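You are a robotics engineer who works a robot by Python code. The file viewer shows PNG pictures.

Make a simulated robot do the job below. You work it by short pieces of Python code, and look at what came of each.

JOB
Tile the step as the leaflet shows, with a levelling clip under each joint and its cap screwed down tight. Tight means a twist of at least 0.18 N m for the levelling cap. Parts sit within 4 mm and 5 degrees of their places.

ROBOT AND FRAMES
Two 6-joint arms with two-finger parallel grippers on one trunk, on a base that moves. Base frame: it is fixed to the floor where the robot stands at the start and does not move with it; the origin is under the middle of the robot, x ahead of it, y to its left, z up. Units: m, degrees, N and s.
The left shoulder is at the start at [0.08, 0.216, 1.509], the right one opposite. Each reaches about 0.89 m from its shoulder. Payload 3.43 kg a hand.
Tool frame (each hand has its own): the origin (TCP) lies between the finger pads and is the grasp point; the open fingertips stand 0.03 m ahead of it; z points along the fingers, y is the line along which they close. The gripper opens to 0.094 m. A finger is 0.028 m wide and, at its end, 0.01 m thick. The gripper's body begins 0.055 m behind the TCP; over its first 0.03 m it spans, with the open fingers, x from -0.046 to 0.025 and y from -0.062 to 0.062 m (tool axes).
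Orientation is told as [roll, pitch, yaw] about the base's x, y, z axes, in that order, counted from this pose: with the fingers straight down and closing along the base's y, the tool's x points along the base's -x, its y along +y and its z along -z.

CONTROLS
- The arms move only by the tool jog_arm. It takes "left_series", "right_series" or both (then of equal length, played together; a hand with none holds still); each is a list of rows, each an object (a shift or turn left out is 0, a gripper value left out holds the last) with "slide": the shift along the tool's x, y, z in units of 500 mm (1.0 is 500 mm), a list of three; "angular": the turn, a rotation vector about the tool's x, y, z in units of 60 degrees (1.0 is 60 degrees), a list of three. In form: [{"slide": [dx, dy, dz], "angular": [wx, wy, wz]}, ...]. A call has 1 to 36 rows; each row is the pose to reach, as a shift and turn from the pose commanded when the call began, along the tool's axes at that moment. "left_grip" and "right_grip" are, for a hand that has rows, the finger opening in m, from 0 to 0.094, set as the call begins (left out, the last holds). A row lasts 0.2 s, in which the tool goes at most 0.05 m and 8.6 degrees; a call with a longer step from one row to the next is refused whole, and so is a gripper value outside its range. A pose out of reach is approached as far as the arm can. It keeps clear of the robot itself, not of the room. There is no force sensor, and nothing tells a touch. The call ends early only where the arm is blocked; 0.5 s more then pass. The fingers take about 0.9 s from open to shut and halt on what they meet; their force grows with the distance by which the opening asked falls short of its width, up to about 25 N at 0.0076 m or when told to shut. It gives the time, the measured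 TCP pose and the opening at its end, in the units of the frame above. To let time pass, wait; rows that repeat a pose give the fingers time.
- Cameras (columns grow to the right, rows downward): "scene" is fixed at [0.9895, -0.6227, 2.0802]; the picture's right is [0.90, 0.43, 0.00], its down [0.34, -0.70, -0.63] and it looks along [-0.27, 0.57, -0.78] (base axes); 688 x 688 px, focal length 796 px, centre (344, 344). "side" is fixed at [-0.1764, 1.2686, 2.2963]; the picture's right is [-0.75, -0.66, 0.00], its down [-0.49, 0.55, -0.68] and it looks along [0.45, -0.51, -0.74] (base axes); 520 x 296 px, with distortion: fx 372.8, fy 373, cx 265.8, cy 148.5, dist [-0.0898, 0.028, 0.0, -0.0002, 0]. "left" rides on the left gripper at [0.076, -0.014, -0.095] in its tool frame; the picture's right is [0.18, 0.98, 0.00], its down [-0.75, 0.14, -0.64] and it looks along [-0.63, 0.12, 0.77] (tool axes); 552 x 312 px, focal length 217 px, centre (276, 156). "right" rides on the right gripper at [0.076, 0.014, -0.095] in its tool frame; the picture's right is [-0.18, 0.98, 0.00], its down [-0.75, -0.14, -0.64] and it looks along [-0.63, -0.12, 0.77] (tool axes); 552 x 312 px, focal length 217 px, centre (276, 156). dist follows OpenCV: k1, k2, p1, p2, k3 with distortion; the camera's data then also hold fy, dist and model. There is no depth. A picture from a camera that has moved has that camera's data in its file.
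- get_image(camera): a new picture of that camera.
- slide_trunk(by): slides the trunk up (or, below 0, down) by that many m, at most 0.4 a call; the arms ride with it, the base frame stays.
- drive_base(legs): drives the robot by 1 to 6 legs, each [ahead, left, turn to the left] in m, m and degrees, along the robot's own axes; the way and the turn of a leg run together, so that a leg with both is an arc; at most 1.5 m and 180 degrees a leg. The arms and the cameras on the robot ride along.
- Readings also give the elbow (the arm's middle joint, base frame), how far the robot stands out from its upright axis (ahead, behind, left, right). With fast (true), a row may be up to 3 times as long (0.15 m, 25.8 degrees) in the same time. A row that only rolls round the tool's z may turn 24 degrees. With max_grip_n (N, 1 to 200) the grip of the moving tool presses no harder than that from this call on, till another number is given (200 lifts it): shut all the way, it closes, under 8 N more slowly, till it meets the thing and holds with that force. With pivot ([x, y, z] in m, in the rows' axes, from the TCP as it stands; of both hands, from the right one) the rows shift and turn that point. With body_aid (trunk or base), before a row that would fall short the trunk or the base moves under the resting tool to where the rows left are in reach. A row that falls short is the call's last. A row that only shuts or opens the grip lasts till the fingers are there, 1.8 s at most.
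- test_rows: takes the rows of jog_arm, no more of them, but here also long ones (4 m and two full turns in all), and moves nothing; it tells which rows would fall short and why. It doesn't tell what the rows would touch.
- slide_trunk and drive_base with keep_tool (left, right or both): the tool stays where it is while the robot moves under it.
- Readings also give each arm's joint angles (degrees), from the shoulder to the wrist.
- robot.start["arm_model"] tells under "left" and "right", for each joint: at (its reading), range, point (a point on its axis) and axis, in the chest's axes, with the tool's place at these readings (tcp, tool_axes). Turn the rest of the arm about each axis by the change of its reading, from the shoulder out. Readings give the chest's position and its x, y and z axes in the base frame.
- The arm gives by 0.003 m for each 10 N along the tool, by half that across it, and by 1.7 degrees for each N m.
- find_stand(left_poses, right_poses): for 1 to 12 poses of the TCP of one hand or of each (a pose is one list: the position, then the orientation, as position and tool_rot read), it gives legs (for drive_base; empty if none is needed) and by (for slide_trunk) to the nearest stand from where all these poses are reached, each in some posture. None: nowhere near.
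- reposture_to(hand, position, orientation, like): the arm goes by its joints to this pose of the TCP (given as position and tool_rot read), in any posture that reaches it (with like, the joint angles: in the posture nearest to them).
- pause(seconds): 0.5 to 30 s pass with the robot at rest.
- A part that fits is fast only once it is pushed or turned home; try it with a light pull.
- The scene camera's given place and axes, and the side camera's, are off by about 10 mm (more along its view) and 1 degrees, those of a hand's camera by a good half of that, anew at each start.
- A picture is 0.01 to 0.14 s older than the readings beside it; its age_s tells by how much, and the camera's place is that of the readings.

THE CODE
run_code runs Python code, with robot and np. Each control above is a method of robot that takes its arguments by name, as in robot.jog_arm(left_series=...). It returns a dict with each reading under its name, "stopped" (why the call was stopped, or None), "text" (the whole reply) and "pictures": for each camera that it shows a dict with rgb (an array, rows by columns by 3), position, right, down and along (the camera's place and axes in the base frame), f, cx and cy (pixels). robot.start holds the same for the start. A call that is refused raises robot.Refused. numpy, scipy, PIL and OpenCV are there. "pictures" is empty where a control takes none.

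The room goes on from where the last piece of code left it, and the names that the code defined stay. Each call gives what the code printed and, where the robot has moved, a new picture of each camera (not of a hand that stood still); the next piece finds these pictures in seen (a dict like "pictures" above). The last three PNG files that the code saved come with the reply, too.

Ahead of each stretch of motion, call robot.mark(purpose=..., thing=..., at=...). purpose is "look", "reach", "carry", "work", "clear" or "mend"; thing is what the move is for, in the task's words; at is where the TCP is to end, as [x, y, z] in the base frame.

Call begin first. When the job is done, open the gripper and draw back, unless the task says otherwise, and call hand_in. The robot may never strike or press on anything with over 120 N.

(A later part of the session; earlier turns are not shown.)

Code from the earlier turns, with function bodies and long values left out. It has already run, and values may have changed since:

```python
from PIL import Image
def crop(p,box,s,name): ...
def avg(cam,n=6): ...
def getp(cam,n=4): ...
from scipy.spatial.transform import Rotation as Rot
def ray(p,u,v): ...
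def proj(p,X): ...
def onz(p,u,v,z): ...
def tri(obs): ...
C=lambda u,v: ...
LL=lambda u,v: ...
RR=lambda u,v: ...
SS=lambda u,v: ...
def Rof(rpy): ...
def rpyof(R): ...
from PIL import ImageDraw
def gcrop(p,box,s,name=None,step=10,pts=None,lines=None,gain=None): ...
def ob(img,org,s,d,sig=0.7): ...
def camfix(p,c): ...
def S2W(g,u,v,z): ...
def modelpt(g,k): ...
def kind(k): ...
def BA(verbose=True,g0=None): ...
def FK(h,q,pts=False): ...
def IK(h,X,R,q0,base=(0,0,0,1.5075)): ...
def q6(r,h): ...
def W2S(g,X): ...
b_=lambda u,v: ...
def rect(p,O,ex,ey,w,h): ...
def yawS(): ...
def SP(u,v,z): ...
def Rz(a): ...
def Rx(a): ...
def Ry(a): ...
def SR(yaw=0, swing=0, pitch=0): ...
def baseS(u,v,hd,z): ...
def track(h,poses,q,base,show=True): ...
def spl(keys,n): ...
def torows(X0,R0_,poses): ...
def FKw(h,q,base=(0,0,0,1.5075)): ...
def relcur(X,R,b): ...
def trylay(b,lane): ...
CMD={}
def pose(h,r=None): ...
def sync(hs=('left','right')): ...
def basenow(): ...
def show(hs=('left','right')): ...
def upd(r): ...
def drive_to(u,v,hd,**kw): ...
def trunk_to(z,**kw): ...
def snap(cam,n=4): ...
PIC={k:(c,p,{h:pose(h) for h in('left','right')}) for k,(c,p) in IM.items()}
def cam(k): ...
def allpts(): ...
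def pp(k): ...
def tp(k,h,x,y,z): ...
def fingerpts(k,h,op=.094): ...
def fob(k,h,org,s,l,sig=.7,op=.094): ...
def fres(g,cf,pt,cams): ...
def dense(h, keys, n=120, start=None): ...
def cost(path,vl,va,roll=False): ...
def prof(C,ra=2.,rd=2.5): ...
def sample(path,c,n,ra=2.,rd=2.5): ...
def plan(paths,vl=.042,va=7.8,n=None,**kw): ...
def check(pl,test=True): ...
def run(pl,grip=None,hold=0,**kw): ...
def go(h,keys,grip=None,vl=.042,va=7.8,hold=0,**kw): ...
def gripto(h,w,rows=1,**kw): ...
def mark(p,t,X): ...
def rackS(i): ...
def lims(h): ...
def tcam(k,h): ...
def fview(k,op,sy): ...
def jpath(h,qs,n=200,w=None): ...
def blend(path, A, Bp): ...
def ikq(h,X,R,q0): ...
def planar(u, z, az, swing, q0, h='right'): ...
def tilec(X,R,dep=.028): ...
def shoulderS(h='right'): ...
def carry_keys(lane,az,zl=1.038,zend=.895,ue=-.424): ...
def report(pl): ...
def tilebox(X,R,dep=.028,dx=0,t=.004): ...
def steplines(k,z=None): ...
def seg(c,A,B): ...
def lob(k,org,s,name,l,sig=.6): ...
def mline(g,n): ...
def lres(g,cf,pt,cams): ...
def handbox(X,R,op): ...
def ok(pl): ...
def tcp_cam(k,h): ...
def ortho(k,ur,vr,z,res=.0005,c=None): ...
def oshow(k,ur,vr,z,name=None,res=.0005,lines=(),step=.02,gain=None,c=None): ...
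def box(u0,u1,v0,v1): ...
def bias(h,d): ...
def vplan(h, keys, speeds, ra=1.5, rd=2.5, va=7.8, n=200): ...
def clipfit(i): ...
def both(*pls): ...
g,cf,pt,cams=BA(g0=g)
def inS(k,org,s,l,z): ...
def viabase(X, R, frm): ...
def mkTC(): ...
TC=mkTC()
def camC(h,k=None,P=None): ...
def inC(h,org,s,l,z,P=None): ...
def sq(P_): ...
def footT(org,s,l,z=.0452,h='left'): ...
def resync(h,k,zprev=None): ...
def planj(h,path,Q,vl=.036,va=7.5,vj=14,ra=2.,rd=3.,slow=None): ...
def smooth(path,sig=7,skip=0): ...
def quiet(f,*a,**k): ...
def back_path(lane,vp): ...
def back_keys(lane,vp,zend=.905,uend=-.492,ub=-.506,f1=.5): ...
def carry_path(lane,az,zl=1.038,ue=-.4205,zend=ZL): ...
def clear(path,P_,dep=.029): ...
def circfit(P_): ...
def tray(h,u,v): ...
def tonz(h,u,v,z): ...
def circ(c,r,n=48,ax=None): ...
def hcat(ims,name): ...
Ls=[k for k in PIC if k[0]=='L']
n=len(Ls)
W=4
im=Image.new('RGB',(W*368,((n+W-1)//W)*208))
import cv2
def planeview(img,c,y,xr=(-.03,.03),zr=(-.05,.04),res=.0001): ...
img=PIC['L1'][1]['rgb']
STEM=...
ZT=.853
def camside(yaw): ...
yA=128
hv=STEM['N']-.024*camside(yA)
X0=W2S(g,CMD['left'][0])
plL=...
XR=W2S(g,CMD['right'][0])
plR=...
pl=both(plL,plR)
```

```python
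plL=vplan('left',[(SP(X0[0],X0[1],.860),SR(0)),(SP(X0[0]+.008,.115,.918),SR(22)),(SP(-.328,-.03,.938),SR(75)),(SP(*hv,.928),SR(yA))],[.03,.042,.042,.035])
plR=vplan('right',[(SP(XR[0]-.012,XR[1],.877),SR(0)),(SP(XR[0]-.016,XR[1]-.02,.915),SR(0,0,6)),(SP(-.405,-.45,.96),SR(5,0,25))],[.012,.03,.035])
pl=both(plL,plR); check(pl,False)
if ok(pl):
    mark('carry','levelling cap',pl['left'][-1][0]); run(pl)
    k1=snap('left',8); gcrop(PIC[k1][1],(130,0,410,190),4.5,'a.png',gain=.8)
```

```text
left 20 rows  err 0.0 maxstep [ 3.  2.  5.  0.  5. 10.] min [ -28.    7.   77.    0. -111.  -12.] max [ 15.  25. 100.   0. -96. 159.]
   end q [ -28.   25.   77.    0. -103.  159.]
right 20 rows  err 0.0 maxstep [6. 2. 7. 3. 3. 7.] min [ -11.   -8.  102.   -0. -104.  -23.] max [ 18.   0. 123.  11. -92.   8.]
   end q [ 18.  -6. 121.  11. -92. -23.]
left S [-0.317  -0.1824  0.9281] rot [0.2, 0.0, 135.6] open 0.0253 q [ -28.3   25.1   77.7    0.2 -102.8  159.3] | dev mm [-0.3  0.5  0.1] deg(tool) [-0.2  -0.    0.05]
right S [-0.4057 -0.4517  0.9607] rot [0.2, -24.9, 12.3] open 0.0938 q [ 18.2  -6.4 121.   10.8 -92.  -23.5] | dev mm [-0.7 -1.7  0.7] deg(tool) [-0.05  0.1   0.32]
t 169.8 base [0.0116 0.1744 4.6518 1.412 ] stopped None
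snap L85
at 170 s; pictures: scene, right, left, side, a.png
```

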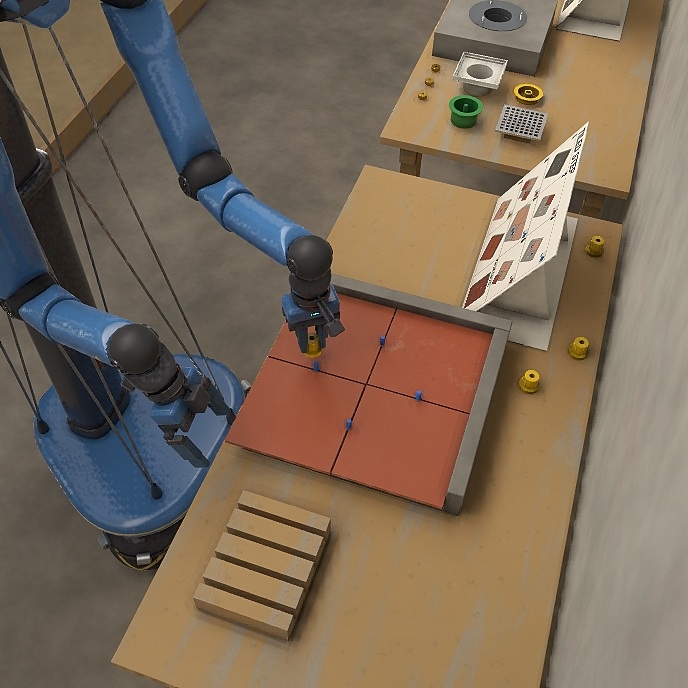

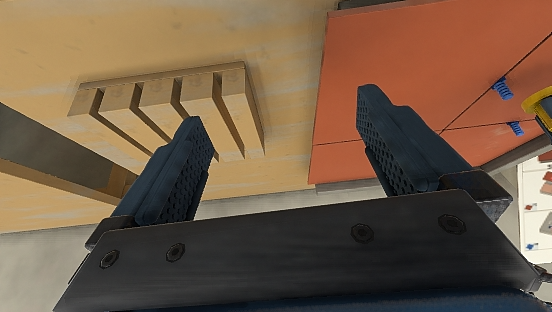

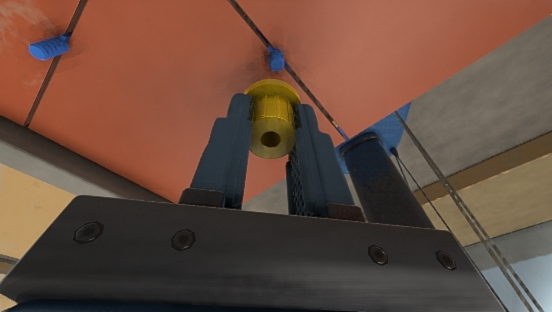

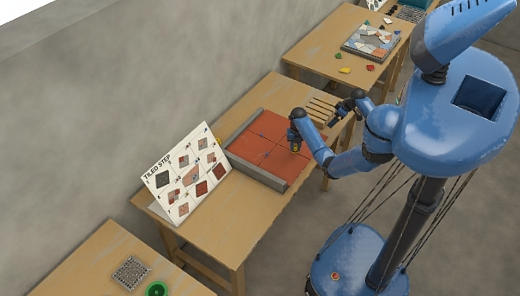

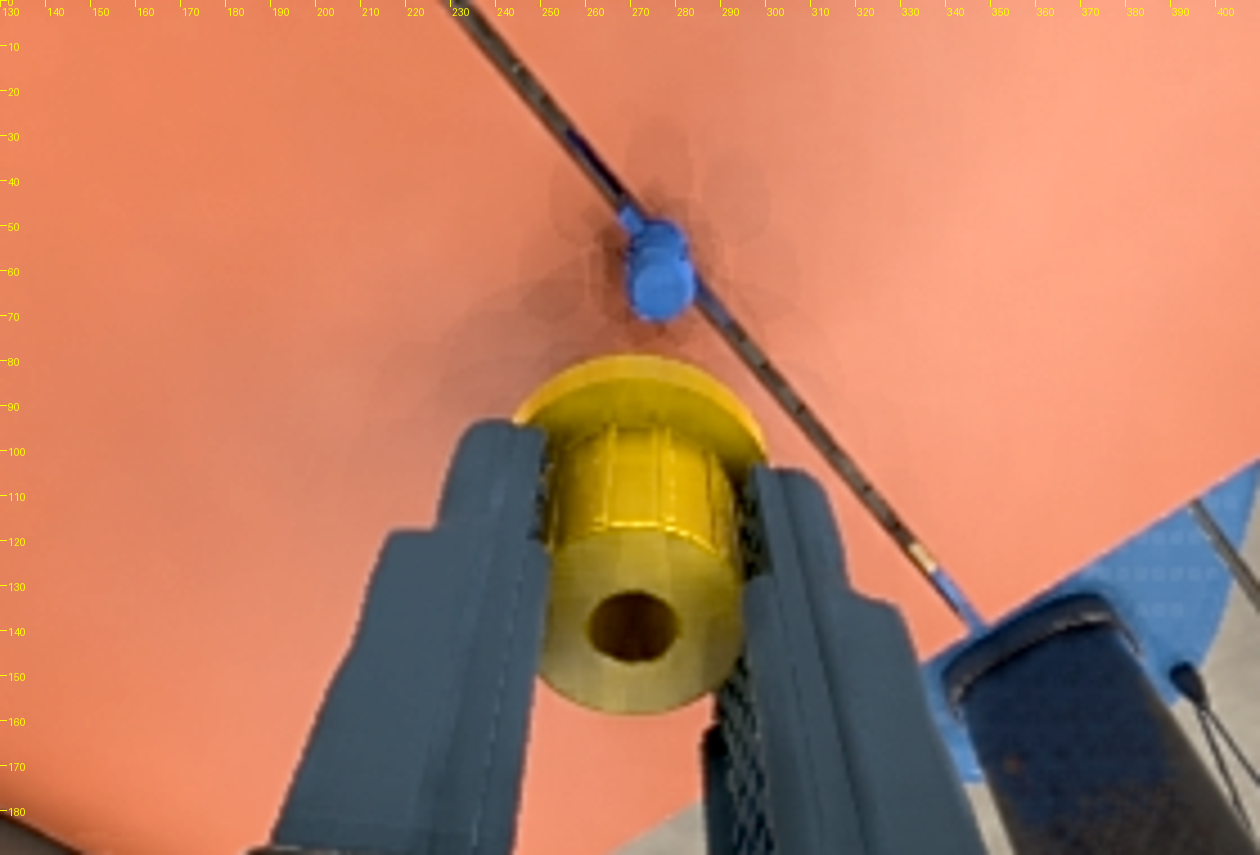

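```python
kr=snap('right',8); ks=snap('scene',8)
a=gcrop(PIC[k1][1],(255,35,300,85),14,step=5,gain=1)
b=gcrop(PIC[kr][1],(470,60,552,150),8,gain=.7)
hcat([a,b],'a.png')
p=proj(cam(ks),SP(*STEM['N'],.89))
gcrop(PIC[ks][1],(int(p[0])-35,int(p[1])-45,int(p[0])+35,int(p[1])+25),12,'b.png',gain=.7)
print(inC('left',(0,0),1,[(276.9,63.6)],.875), tonz('left',276.9,63.6,.053))
```

```text
snap R86
snap sc87
[[-0.3005 -0.2039  0.875 ]] [0.0266 0.0002 0.053 ]
at 170 s; pictures: a.png, b.png
```

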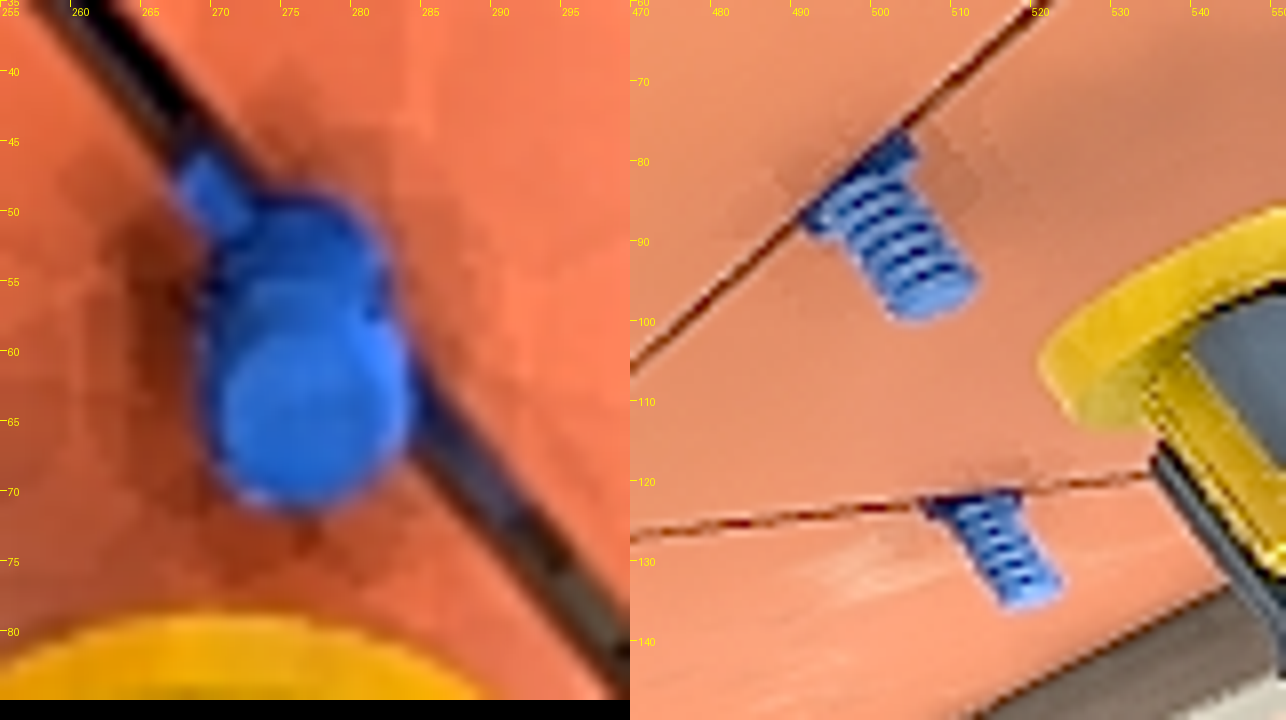

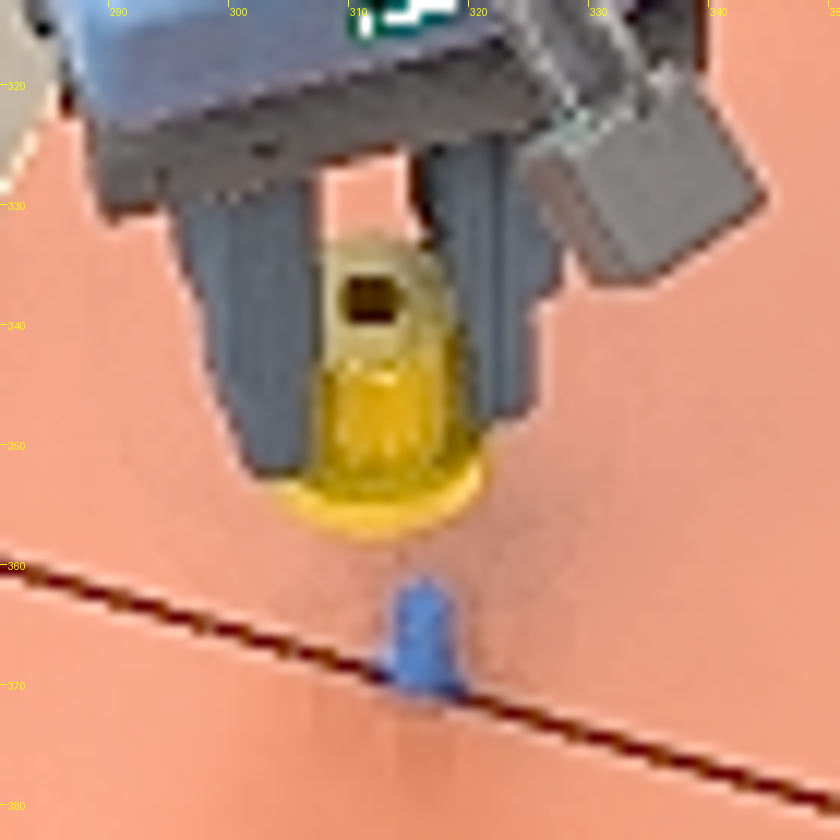

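```python
st=tonz('left',276.8,64.8,.053); capx=np.array([.0021,.0006]); print(st)
Xc,Rc=CMD['left']; T=Xc+Rc@np.array([st[0]-capx[0],st[1]-capx[1],0]); tS=W2S(g,T); print(tS)
pl=vplan('left',[(SP(tS[0],tS[1],.919),SR(yA)),(SP(tS[0],tS[1],.907),SR(yA))],[.012,.004])
print(len(pl['left'])); 
for X,R in pl['left']: print(W2S(g,X).round(4),end=' ')
```

```text
[0.0258 0.0002 0.053 ]
[-0.3019 -0.2014  0.928 ]
8
[-0.3146 -0.1856  0.9279] [-0.3086 -0.193   0.9265] [-0.3028 -0.2003  0.922 ] [-0.3019 -0.2014  0.9166] [-0.3019 -0.2014  0.9131] [-0.3019 -0.2014  0.9098] [-0.3019 -0.2014  0.9077] [-0.3019 -0.2014  0.907 ]
at 170 s; pictures: none, as the robot has not moved
```

```python
mark('carry','levelling cap',pl['left'][-1][0]); run(pl)
k2=snap('left',8); kr=snap('right',8)
a=gcrop(PIC[k2][1],(210,30,340,175),5,gain=.8)
b=gcrop(PIC[kr][1],(460,50,552,150),7,gain=.7)
hcat([a,b],'a.png')
```

```text
left S [-0.302  -0.2013  0.907 ] rot [0.2, 0.3, 135.4] open 0.0253 q [-29.1  29.   67.7   0.3 -96.5 159.9] | dev mm [-0.2  0.   0. ] deg(tool) [-0.2   0.3   0.25]
t 171.9 base [0.0116 0.1742 4.6461 1.412 ] stopped None
snap L88
snap R89
at 172 s; pictures: scene, left, side, a.png
```

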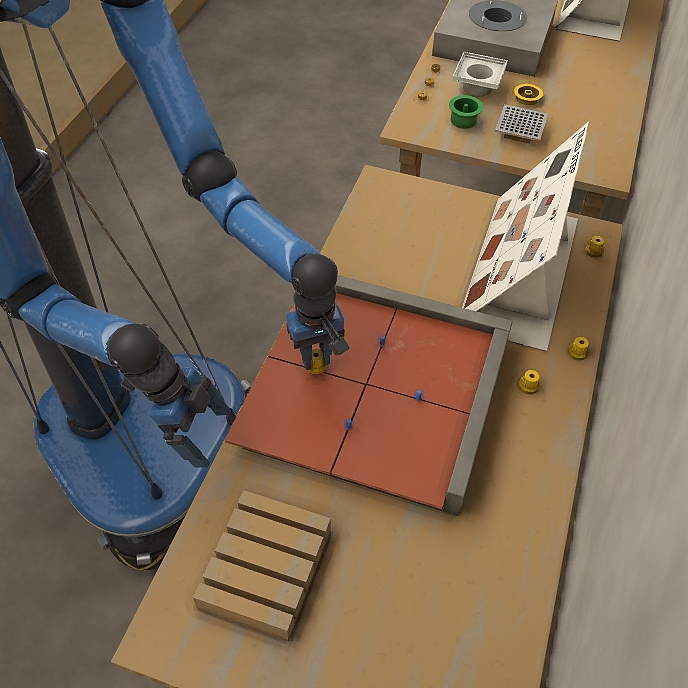

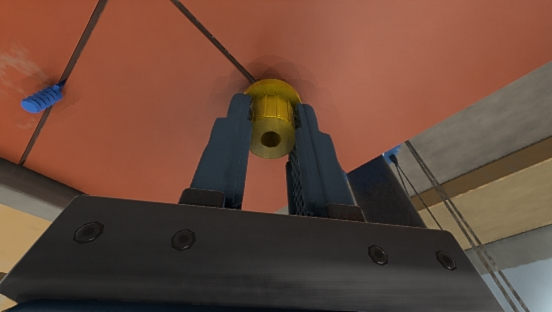

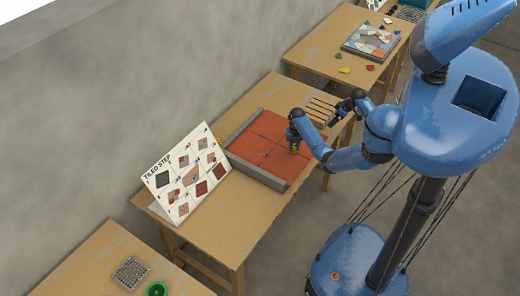

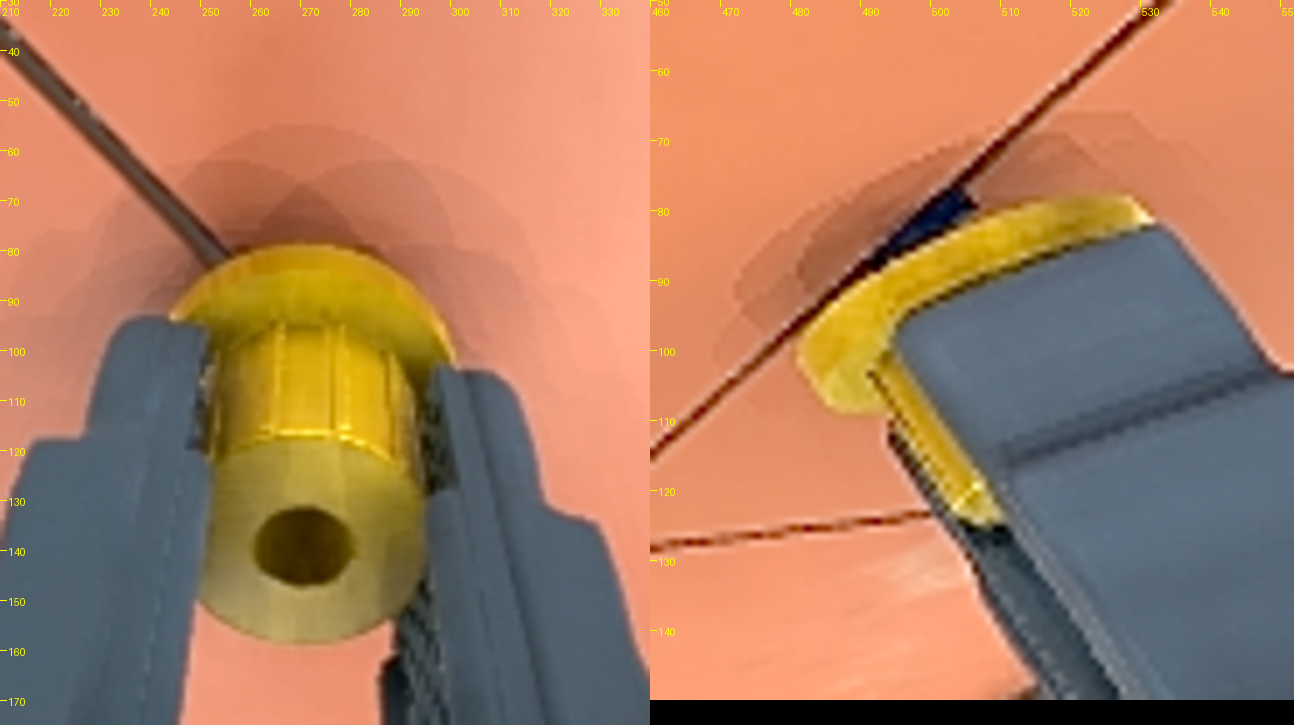

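```python
pl=vplan('left',[(SP(tS[0],tS[1],.895),SR(yA))],[.004])
mark('carry','levelling cap',pl['left'][-1][0]); run(pl)
def capview(h='left',name='a.png',rbox=(460,50,552,150)):
    k2=snap('left',8); kr=snap('right',8)
    a=gcrop(PIC[k2][1],(210,30,340,175),5,gain=.8)
    b=gcrop(PIC[kr][1],rbox,7,gain=.7)
    hcat([a,b],name); return k2,kr
k3,kr3=capview(); print(tcp_cam(k3,'left'),tcp_cam(k2,'left'))
```

```text
left S [-0.3018 -0.203   0.9058] rot [0.0, 0.5, 135.5] open 0.0252 q [-29.1  29.3  66.6   0.1 -95.5 160. ] | dev mm [ 0.1 -1.6 10.8] deg(tool) [-0.    0.5   0.15]
t 173.2 base [0.0075 0.1752 4.6575 1.4109] stopped None
snap L90
snap R91
[-0.301  -0.2031  0.9056] [-0.3021 -0.2022  0.9068]
at 173 s; pictures: scene, side, a.png
```

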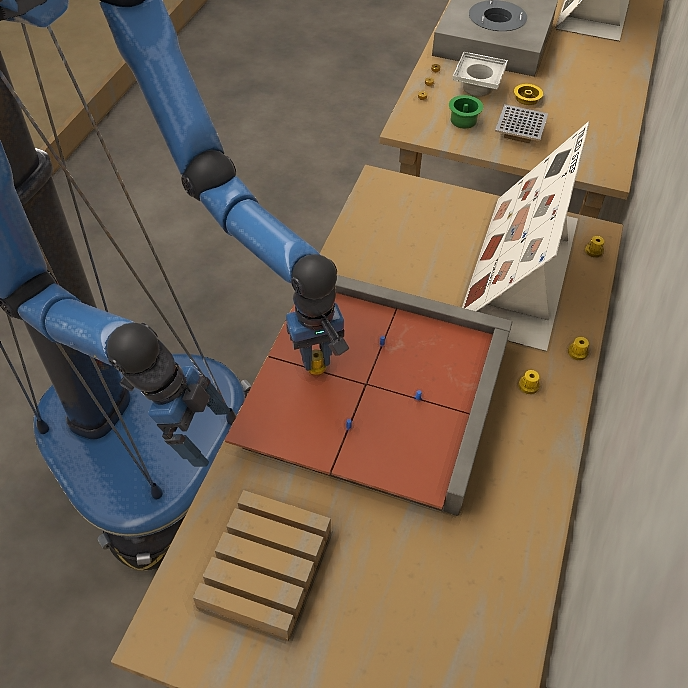

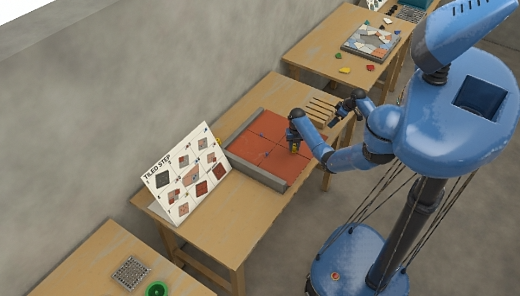

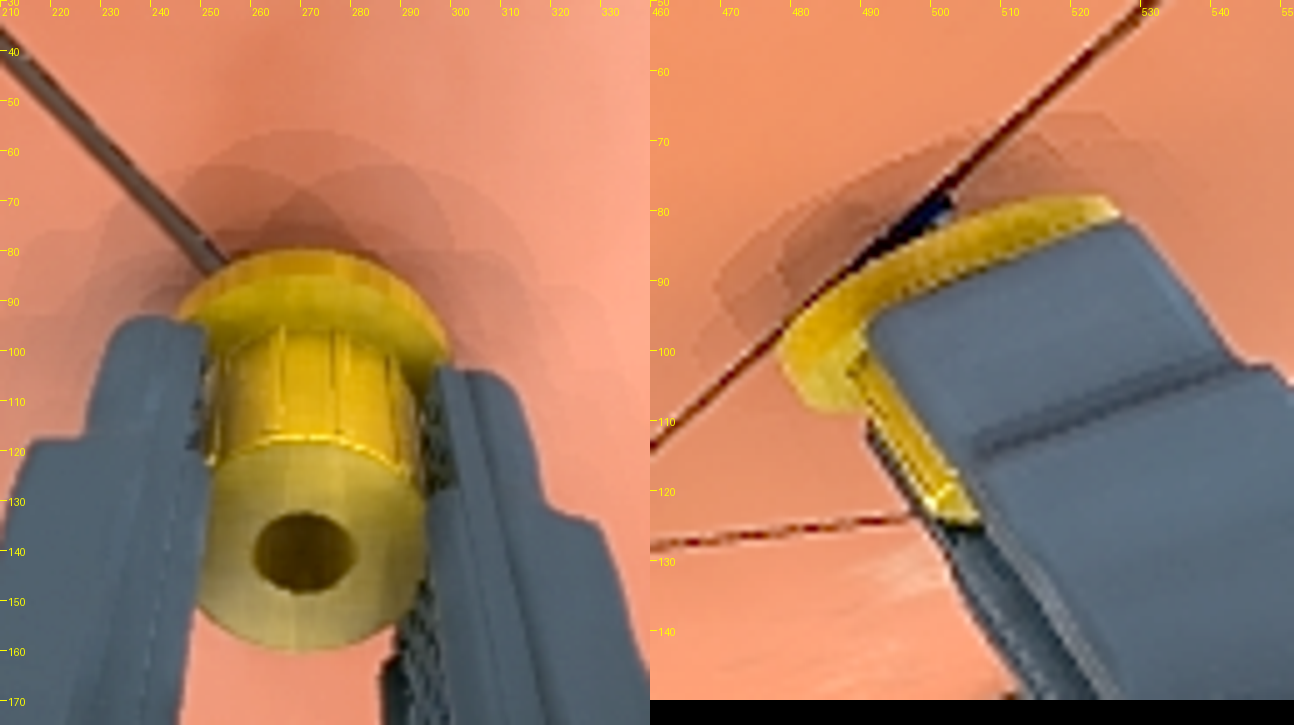

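```python
def rollrows(y0,y1,step=22,ra=1.5,rd=1.5):
    n=int(np.ceil(abs(y1-y0)/step+(ra+rd)/2))
    t=np.linspace(0,n,20*n+1); k=min(1,n/(ra+rd)); v=np.minimum(1,np.minimum(t/(ra*k),(n-t)/(rd*k)))
    s=np.r_[0,np.cumsum((v[1:]+v[:-1])/2)]; return (s/s[-1])[20::20]
def screwpl(h,c,y0,y1,zf,ecc=0.,step=22,**kw):
    out=[]
    for s in rollrows(y0,y1,step,**kw):
        y=y0+(y1-y0)*s; p=np.array(c)-ecc*camside(y); out.append((SP(p[0],p[1],zf(s,y)),SR(y)))
    return {h:out}
cN=tS[:2]+.001*camside(yA); print(cN)
pl=screwpl('left',cN,yA,yA-100,lambda s,y:.9025-.001*s,.001)
pl['left']=[(SP(tS[0],tS[1],.9025),SR(yA))]+pl['left']
print(len(pl['left']))
mark('work','levelling cap',pl['left'][-1][0]); run(pl)
k4,kr4=capview(); print(tcp_cam(k4,'left'))
```

```text
[-0.3013 -0.2022]
8
left S [-0.3    -0.2017  0.9036] rot [0.0, 0.2, 35.6] open 0.0255 q [-29.1  29.5  66.3   0.2 -95.7  60.1] | dev mm [ 0.4 -0.   2.1] deg(tool) [-0.    0.2   0.05]
t 175.4 base [0.0107 0.1743 4.6518 1.4115] stopped None
snap L92
snap R93
[-0.3014 -0.2016  0.9056]
at 175 s; pictures: scene, left, side, a.png
```

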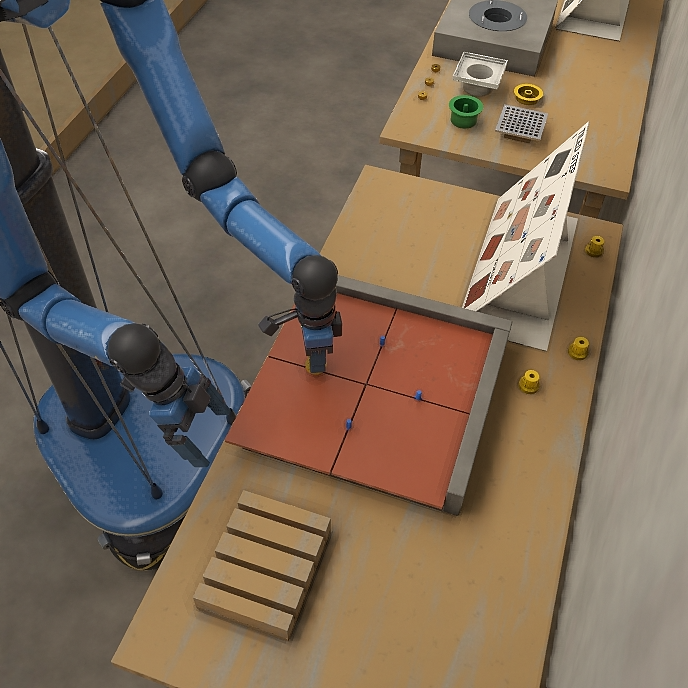

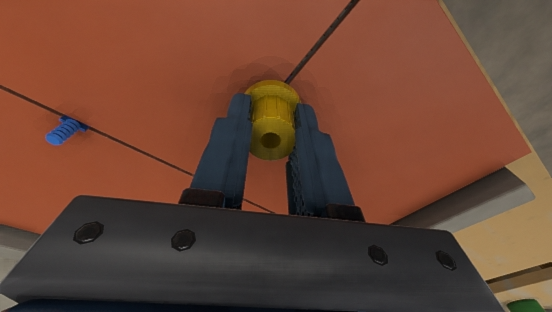

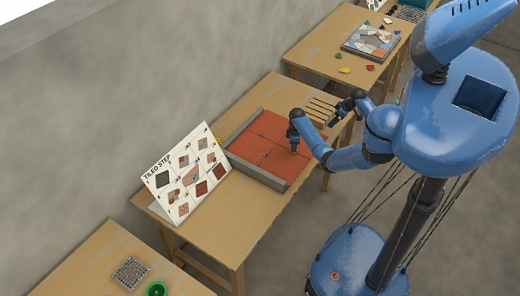

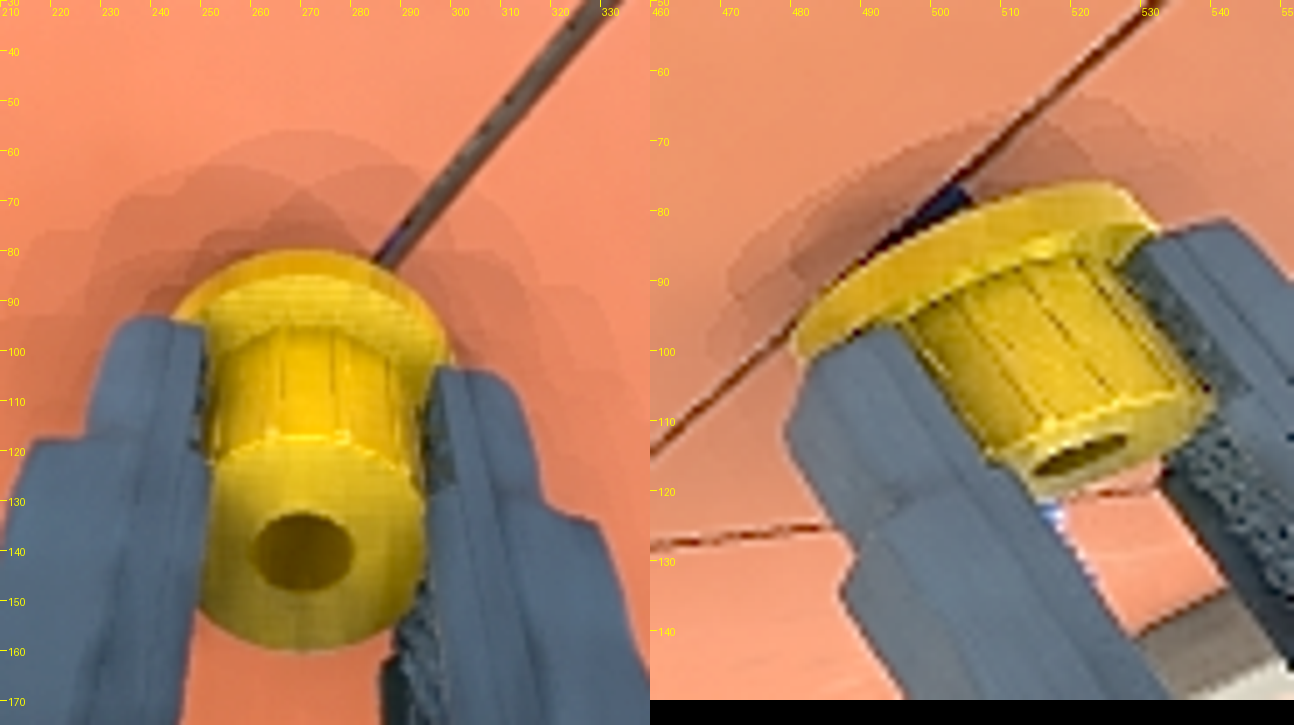

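```python
from scipy.ndimage import map_coordinates
from scipy.optimize import least_squares
def yel(a):
    a=a.astype(float); return (a[...,1]-a[...,2])/(a[...,0]+8)
def edgepts(k,c,centre,z,r=.02,angs=None):
    pass
def flange_edge(k,xs,y0,y1):
    a=PIC[k][1]['rgb']; Y=yel(a); out=[]
    for x in xs:
        col=Y[y0:y1,x]; th=.42
        i=np.argmax(col>th)
        if i>0: out.append((x+.5,y0+i-1+(th-col[i-1])/(col[i]-col[i-1])+.5))
    return np.array(out)
def jointpts(k,xs,f):
    a=PIC[k][1]['rgb'].astype(float)[...,0]; out=[]
    for x in xs:
        y=int(f(x)); col=a[y-4:y+5,x]; w=np.clip((col[0]+col[-1])/2-col-8,0,None); out.append((x+.5,(w*np.arange(y-4,y+5)).sum()/w.sum()+.5))
    return np.array(out)
for k in('R89','R91','R93'):
    e=flange_edge(k,range(484,522,4),70,105)
    j=jointpts(k,list(range(445,470))+list(range(515,535)),lambda x:115-(x-460)*.88)
    j2=jointpts(k,list(range(445,475)),lambda x:128.5-(x-460)*.13)
    print(k,e[:,1].round(2),np.polyval(np.polyfit(*j.T,1),[470,520]).round(2),np.polyval(np.polyfit(*j2.T,1),[460]).round(2))
c=camC('right')
for z in(.869,.868,.867):
    P_=proj(c,circ(SP(*STEM['N'],z),.02,720)); 
    print(z,[round(float(P_[np.abs(P_[:,0]-x-.5)<.15][:,1].min()),2) for x in range(488,522,4)])
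```

```text
R89 [94.26 91.47 89.67 87.06 85.43 83.14 81.63 80.52 79.54 78.84] [106.55  62.02] [128.06]
R91 [92.34 90.   88.22 86.26 84.17 82.27 80.6  79.63 78.78 78.65] [105.59  60.75] [128.1]
R93 [92.22 89.07 86.48 84.87 83.1  81.26 79.54 77.35 77.54 76.82] [106.18  61.63] [128.]
0.869 [93.68, 91.09, 88.75, 86.83, 85.06, 83.57, 82.23, 81.13, 80.38]
0.868 [92.63, 90.03, 87.81, 85.9, 84.14, 82.59, 81.3, 80.3, 79.56]
0.867 [91.57, 88.97, 86.86, 84.87, 83.23, 81.7, 80.44, 79.43, 78.76]
at 175 s; pictures: none, as the robot has not moved
```

```python
pl=screwpl('left',cN,28,-199,lambda s,y:.9015-.0045*s,.001)
print(len(pl['left']),ok(pl))
mark('work','levelling cap',pl['left'][-1][0]); run(pl)
k5,kr5=capview(); print(tcp_cam(k5,'left'))
def rmeas(k):
    e=flange_edge(k,range(484,522,4),60,105)
    j=jointpts(k,list(range(445,465))+list(range(522,535)),lambda x:115-(x-460)*.88)
    print(k,e[:,1].round(2),np.polyval(np.polyfit(*j.T,1),[470,520]).round(2))
rmeas(kr5)
```

```text
left hand would fall short: row 10, 11, 12 (row 10: joint 6 at its end (1 is at the shoulder); short by 0.001 m and 47.0 degrees; another posture of the arm reaches the last pose; with body_aid the robot looks for a place from which the rows are in reach)
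12 False
left S [-0.3017 -0.2016  0.9018] rot [0.1, 0.6, 168.6] open 0.0255 q [ -29.3   28.9   66.8    0.   -95.2 -166.8] | dev mm [0.5 0.3 4.8] deg(tool) [-0.1   0.6   0.05]
t 178.1 base [0.0102 0.1744 4.6575 1.4115] stopped None
snap L94
snap R95
[-0.3011 -0.2031  0.9026]
R95 [90.21 87.06 84.79 82.43 80.77 79.49 77.84 76.67 75.36 75.11] [105.92  61.26]
at 178 s; pictures: scene, left, side, a.png
```

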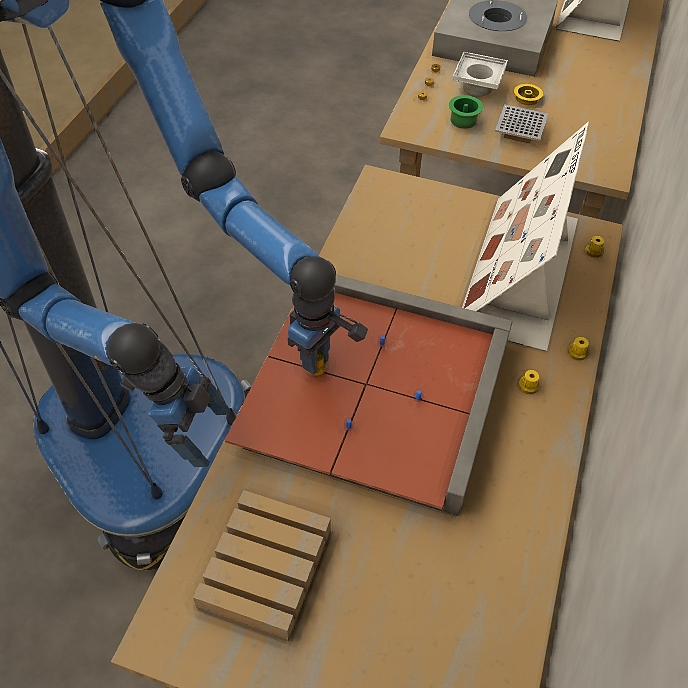

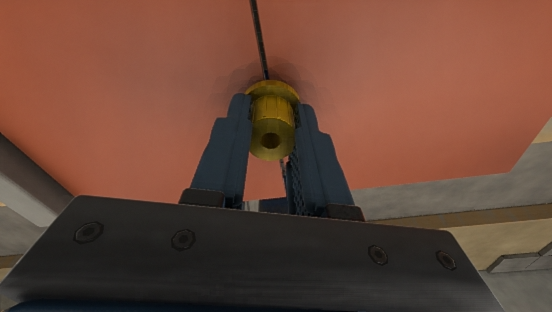

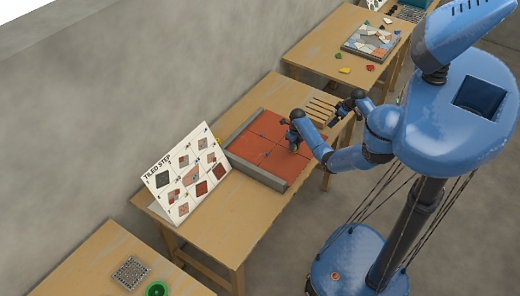

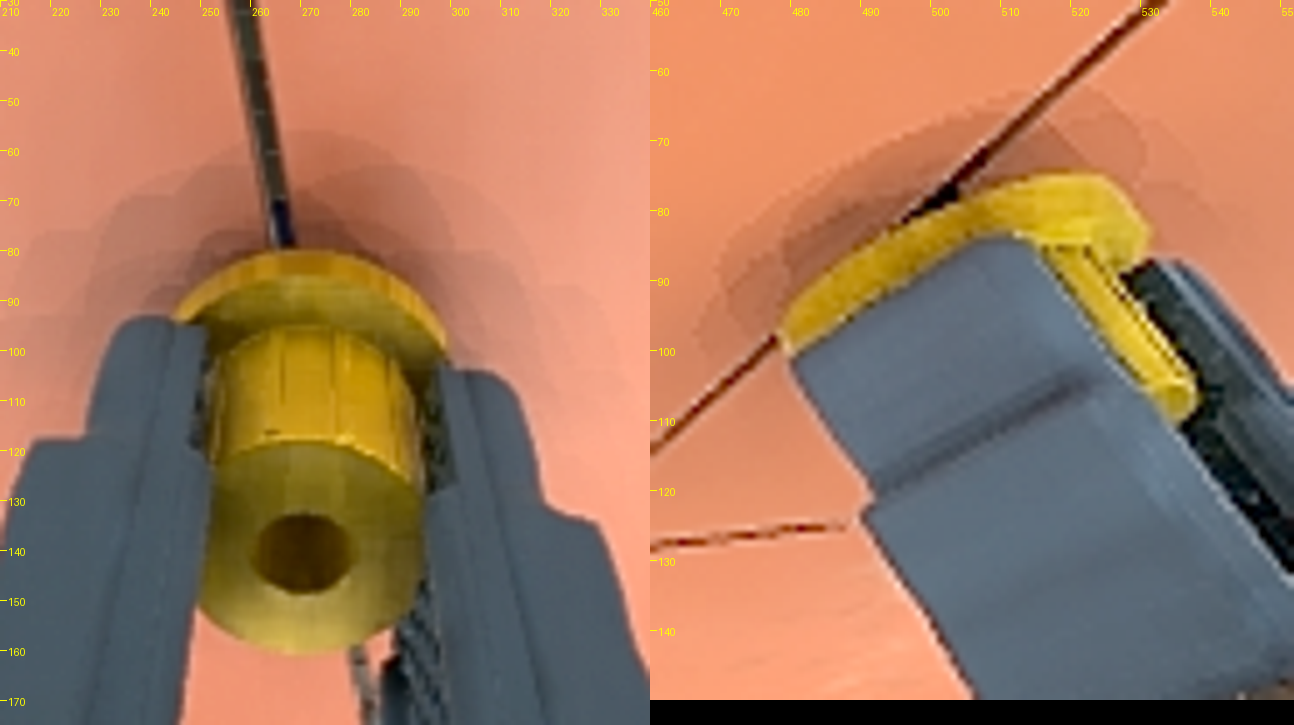

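```python
def torows(X0,R0_,poses):
    rows=[];prev=np.zeros(3)
    for X,R in poses:
        rv=Rot.from_matrix(R0_.T@R).as_rotvec()
        rows.append({'slide':list(map(float,R0_.T@(X-X0)/.5)),'angular':list(map(float,np.degrees(rv)/60))})
    return rows
def cpose(c,y,z,ecc=0.):
    p=np.array(c)-ecc*camside(y); return (SP(p[0],p[1],z),SR(y))
def unwind(h,c,y0,y1,z0,z1,ecc=0.,op=.040):
    pl=screwpl(h,c,y0,y1,lambda s,y:z0+(z1-z0)*min(1,s*4),ecc,23)
    pl[h]=[CMD[h]]+pl[h]
    return run(pl,{h:op})
def stroke(h,c,y0,y1,z0,z1,ecc=0.,F=16,close=True,step=23,pre=.001,**kw):
    pl=screwpl(h,c,y0,y1,lambda s,y:z0+(z1-z0)*s-pre*min(1,s*6,(1-s)*6),ecc,step,**kw)
    if close: pl[h]=[CMD[h]]+pl[h]
    return run(pl,{h:0.} if close else None,**({'max_grip_n':F} if close else {}))
mark('work','levelling cap',SP(*cN,.9005))
run({'left':[cpose(cN,-199,.9018,.001)]})
unwind('left',cN,-199,133,.9018,.9035,.001)
k6=snap('left',8); kr6=snap('right',8); rmeas(kr6)
stroke('left',cN,133,-197,.9035,.9003,.001)
k7,kr7=capview(); print(tcp_cam(k7,'left')); rmeas(kr7)
gcrop(PIC[k6][1],(210,30,340,175),5,'b.png',gain=.8)
```

```text
left S [-0.3013 -0.2015  0.9023] rot [0.0, 0.0, 168.6] open 0.0255 q [ -29.2   29.1   66.6    0.2  -95.8 -166.8] | dev mm [0.9 0.3 0.5] deg(tool) [0.   0.   0.05]
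t 178.6 base [0.011  0.1743 4.6461 1.4116] stopped None
left S [-0.3031 -0.2006  0.904 ] rot [0.2, -0.3, 140.4] open 0.0402 q [-29.2  29.2  66.8   0.1 -96.3 165. ] | dev mm [-1.2  0.9  0.5] deg(tool) [-0.2  -0.3   0.25]
t 182.9 base [0.0106 0.1747 4.6518 1.4117] stopped None
snap L96
snap R97
R97 [90.7  88.15 86.14 84.26 82.18 80.16 78.3  77.08 76.08 75.76] [106.47  61.83]
left S [-0.3041 -0.2026  0.9005] rot [0.2, -0.1, 170.2] open 0.0267 q [ -29.3   29.    66.5    0.2  -95.6 -165.2] | dev mm [-1.9 -0.7  0.2] deg(tool) [-0.2  -0.1   0.45]
t 187.3 base [0.0109 0.1732 4.6461 1.4126] stopped None
snap L98
snap R99
[-0.3034 -0.2032  0.9029]
R99 [87.85 84.77 82.38 80.15 78.59 77.28 75.32 73.76 72.38 72.52] [106.44  61.89]
at 187 s; pictures: scene, side, a.png, b.png
```

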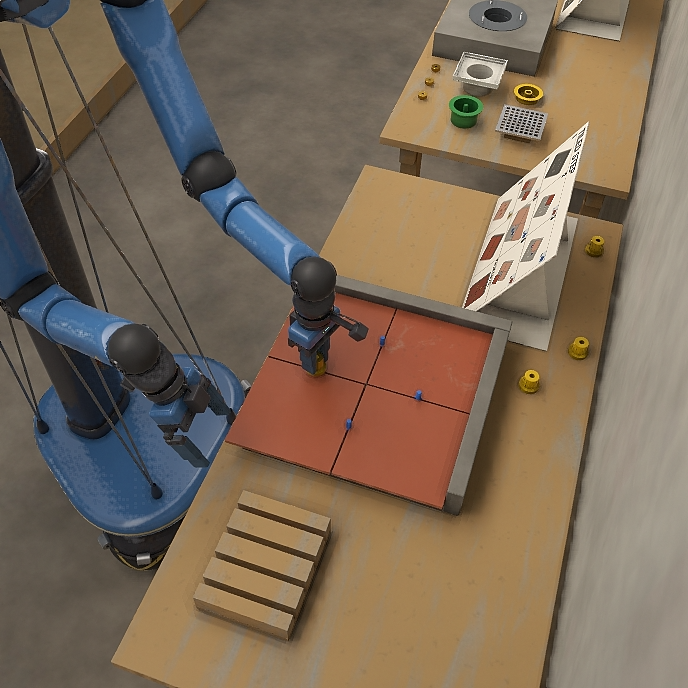

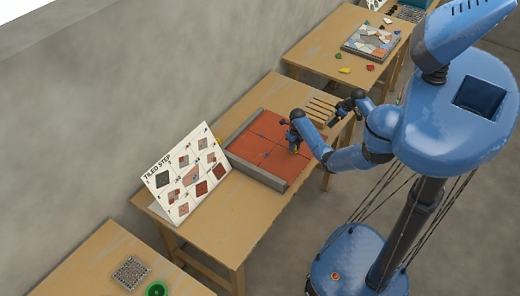

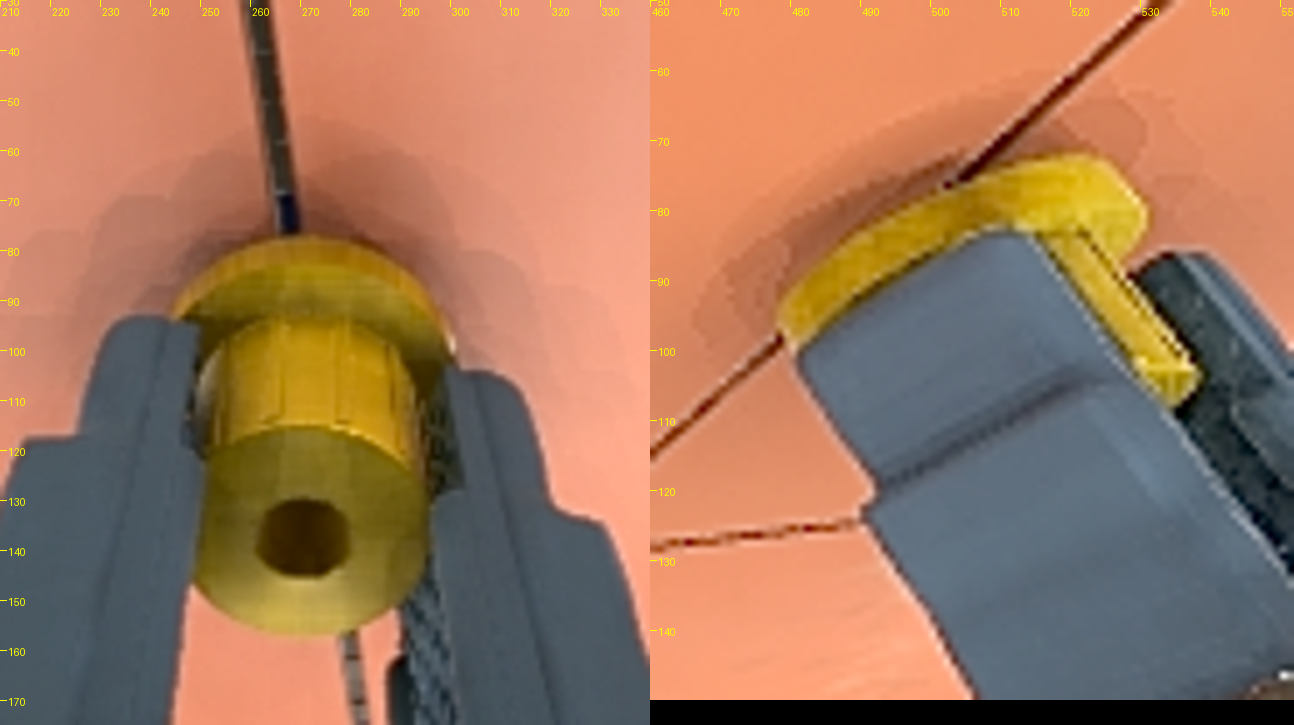

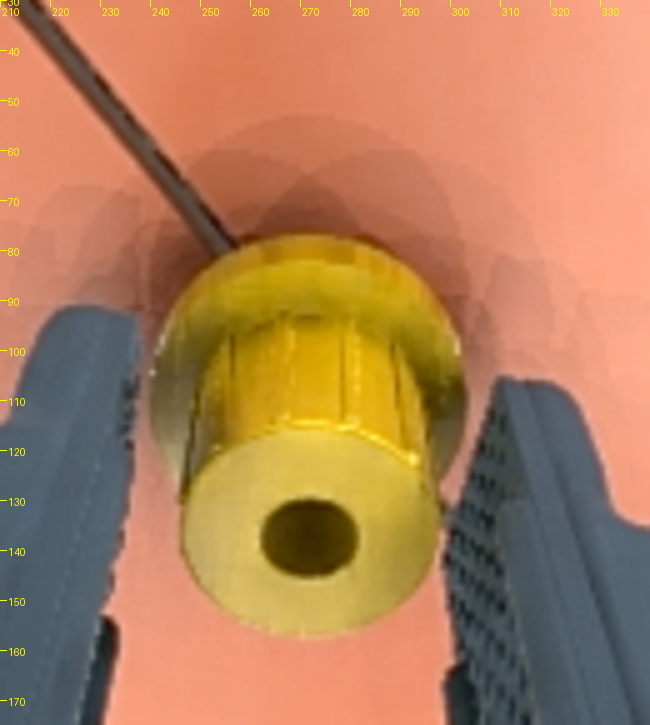

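```python
def gapR(k,xs=range(482,522,1)):
    c=camC('right')
    j=jointpts(k,list(range(440,462))+list(range(524,540)),lambda x:115-(x-460)*.88)
    J=np.array([W2S(g,onz(c,u,v,ZT)) for u,v in j]); f=np.polyfit(J[:,0],J[:,1],1)
    e=flange_edge(k,xs,55,105)
    def res(p):
        E=np.array([W2S(g,onz(c,u,v,p[1])) for u,v in e]); return (np.hypot(E[:,0]-p[0],E[:,1]-np.polyval(f,p[0]))-.02)*1000
    s=least_squares(res,[-.302,.86],x_scale=1e-3,loss='soft_l1',f_scale=.3)
    print(k,'u',s.x[0].round(4),'v',np.polyval(f,s.x[0]).round(4),'gap mm',((s.x[1]-ZT)*1000).round(2),'rms',s.fun.std().round(2))
for k in('R89','R91','R93','R95','R97','R99'): gapR(k)
mark('work','levelling cap',SP(*cN,.895))
unwind('left',cN,-197,133,.9003,.8988,.001)
k8=snap('left',8); kr8=snap('right',8); gapR(kr8)
stroke('left',cN,133,-197,.8988,.8951,.001,F=12)
k9,kr9=capview(); print(tcp_cam(k9,'left')); gapR(kr9)
gcrop(PIC[k8][1],(210,30,340,175),5,'b.png',gain=.8)
```

```text
R89 u -0.3022 v -0.2019 gap mm 14.22 rms 0.82
R91 u -0.3022 v -0.2035 gap mm 13.66 rms 0.66
R93 u -0.3036 v -0.2026 gap mm 12.63 rms 0.93
R95 u -0.3036 v -0.2029 gap mm 10.59 rms 0.61
R97 u -0.3032 v -0.2021 gap mm 11.07 rms 0.79
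R99 u -0.3045 v -0.2021 gap mm 8.05 rms 0.69
left S [-0.3018 -0.2005  0.8986] rot [0.2, 0.1, 140.5] open 0.0398 q [-29.1  29.   66.2   0.2 -95.1 165.1] | dev mm [ 0.1  0.9 -0.2] deg(tool) [-0.2   0.1   0.15]
t 191.4 base [0.0102 0.1752 4.6518 1.4118] stopped None
snap L100
snap R101
R101 u -0.3029 v -0.2022 gap mm 7.87 rms 0.97
left S [-0.3041 -0.2014  0.8965] rot [0.0, -0.3, 170.3] open 0.0272 q [ -29.3   29.2   65.3    0.1  -94.8 -164.9] | dev mm [-1.8  0.5  1.4] deg(tool) [ 0.   -0.3   0.35]
t 196.2 base [0.0097 0.1753 4.6575 1.4118] stopped None
snap L102
snap R103
[-0.3027 -0.2025  0.8951]
R103 u -0.3038 v -0.2025 gap mm 4.61 rms 0.46
at 196 s; pictures: scene, left, side, a.png, b.png
```

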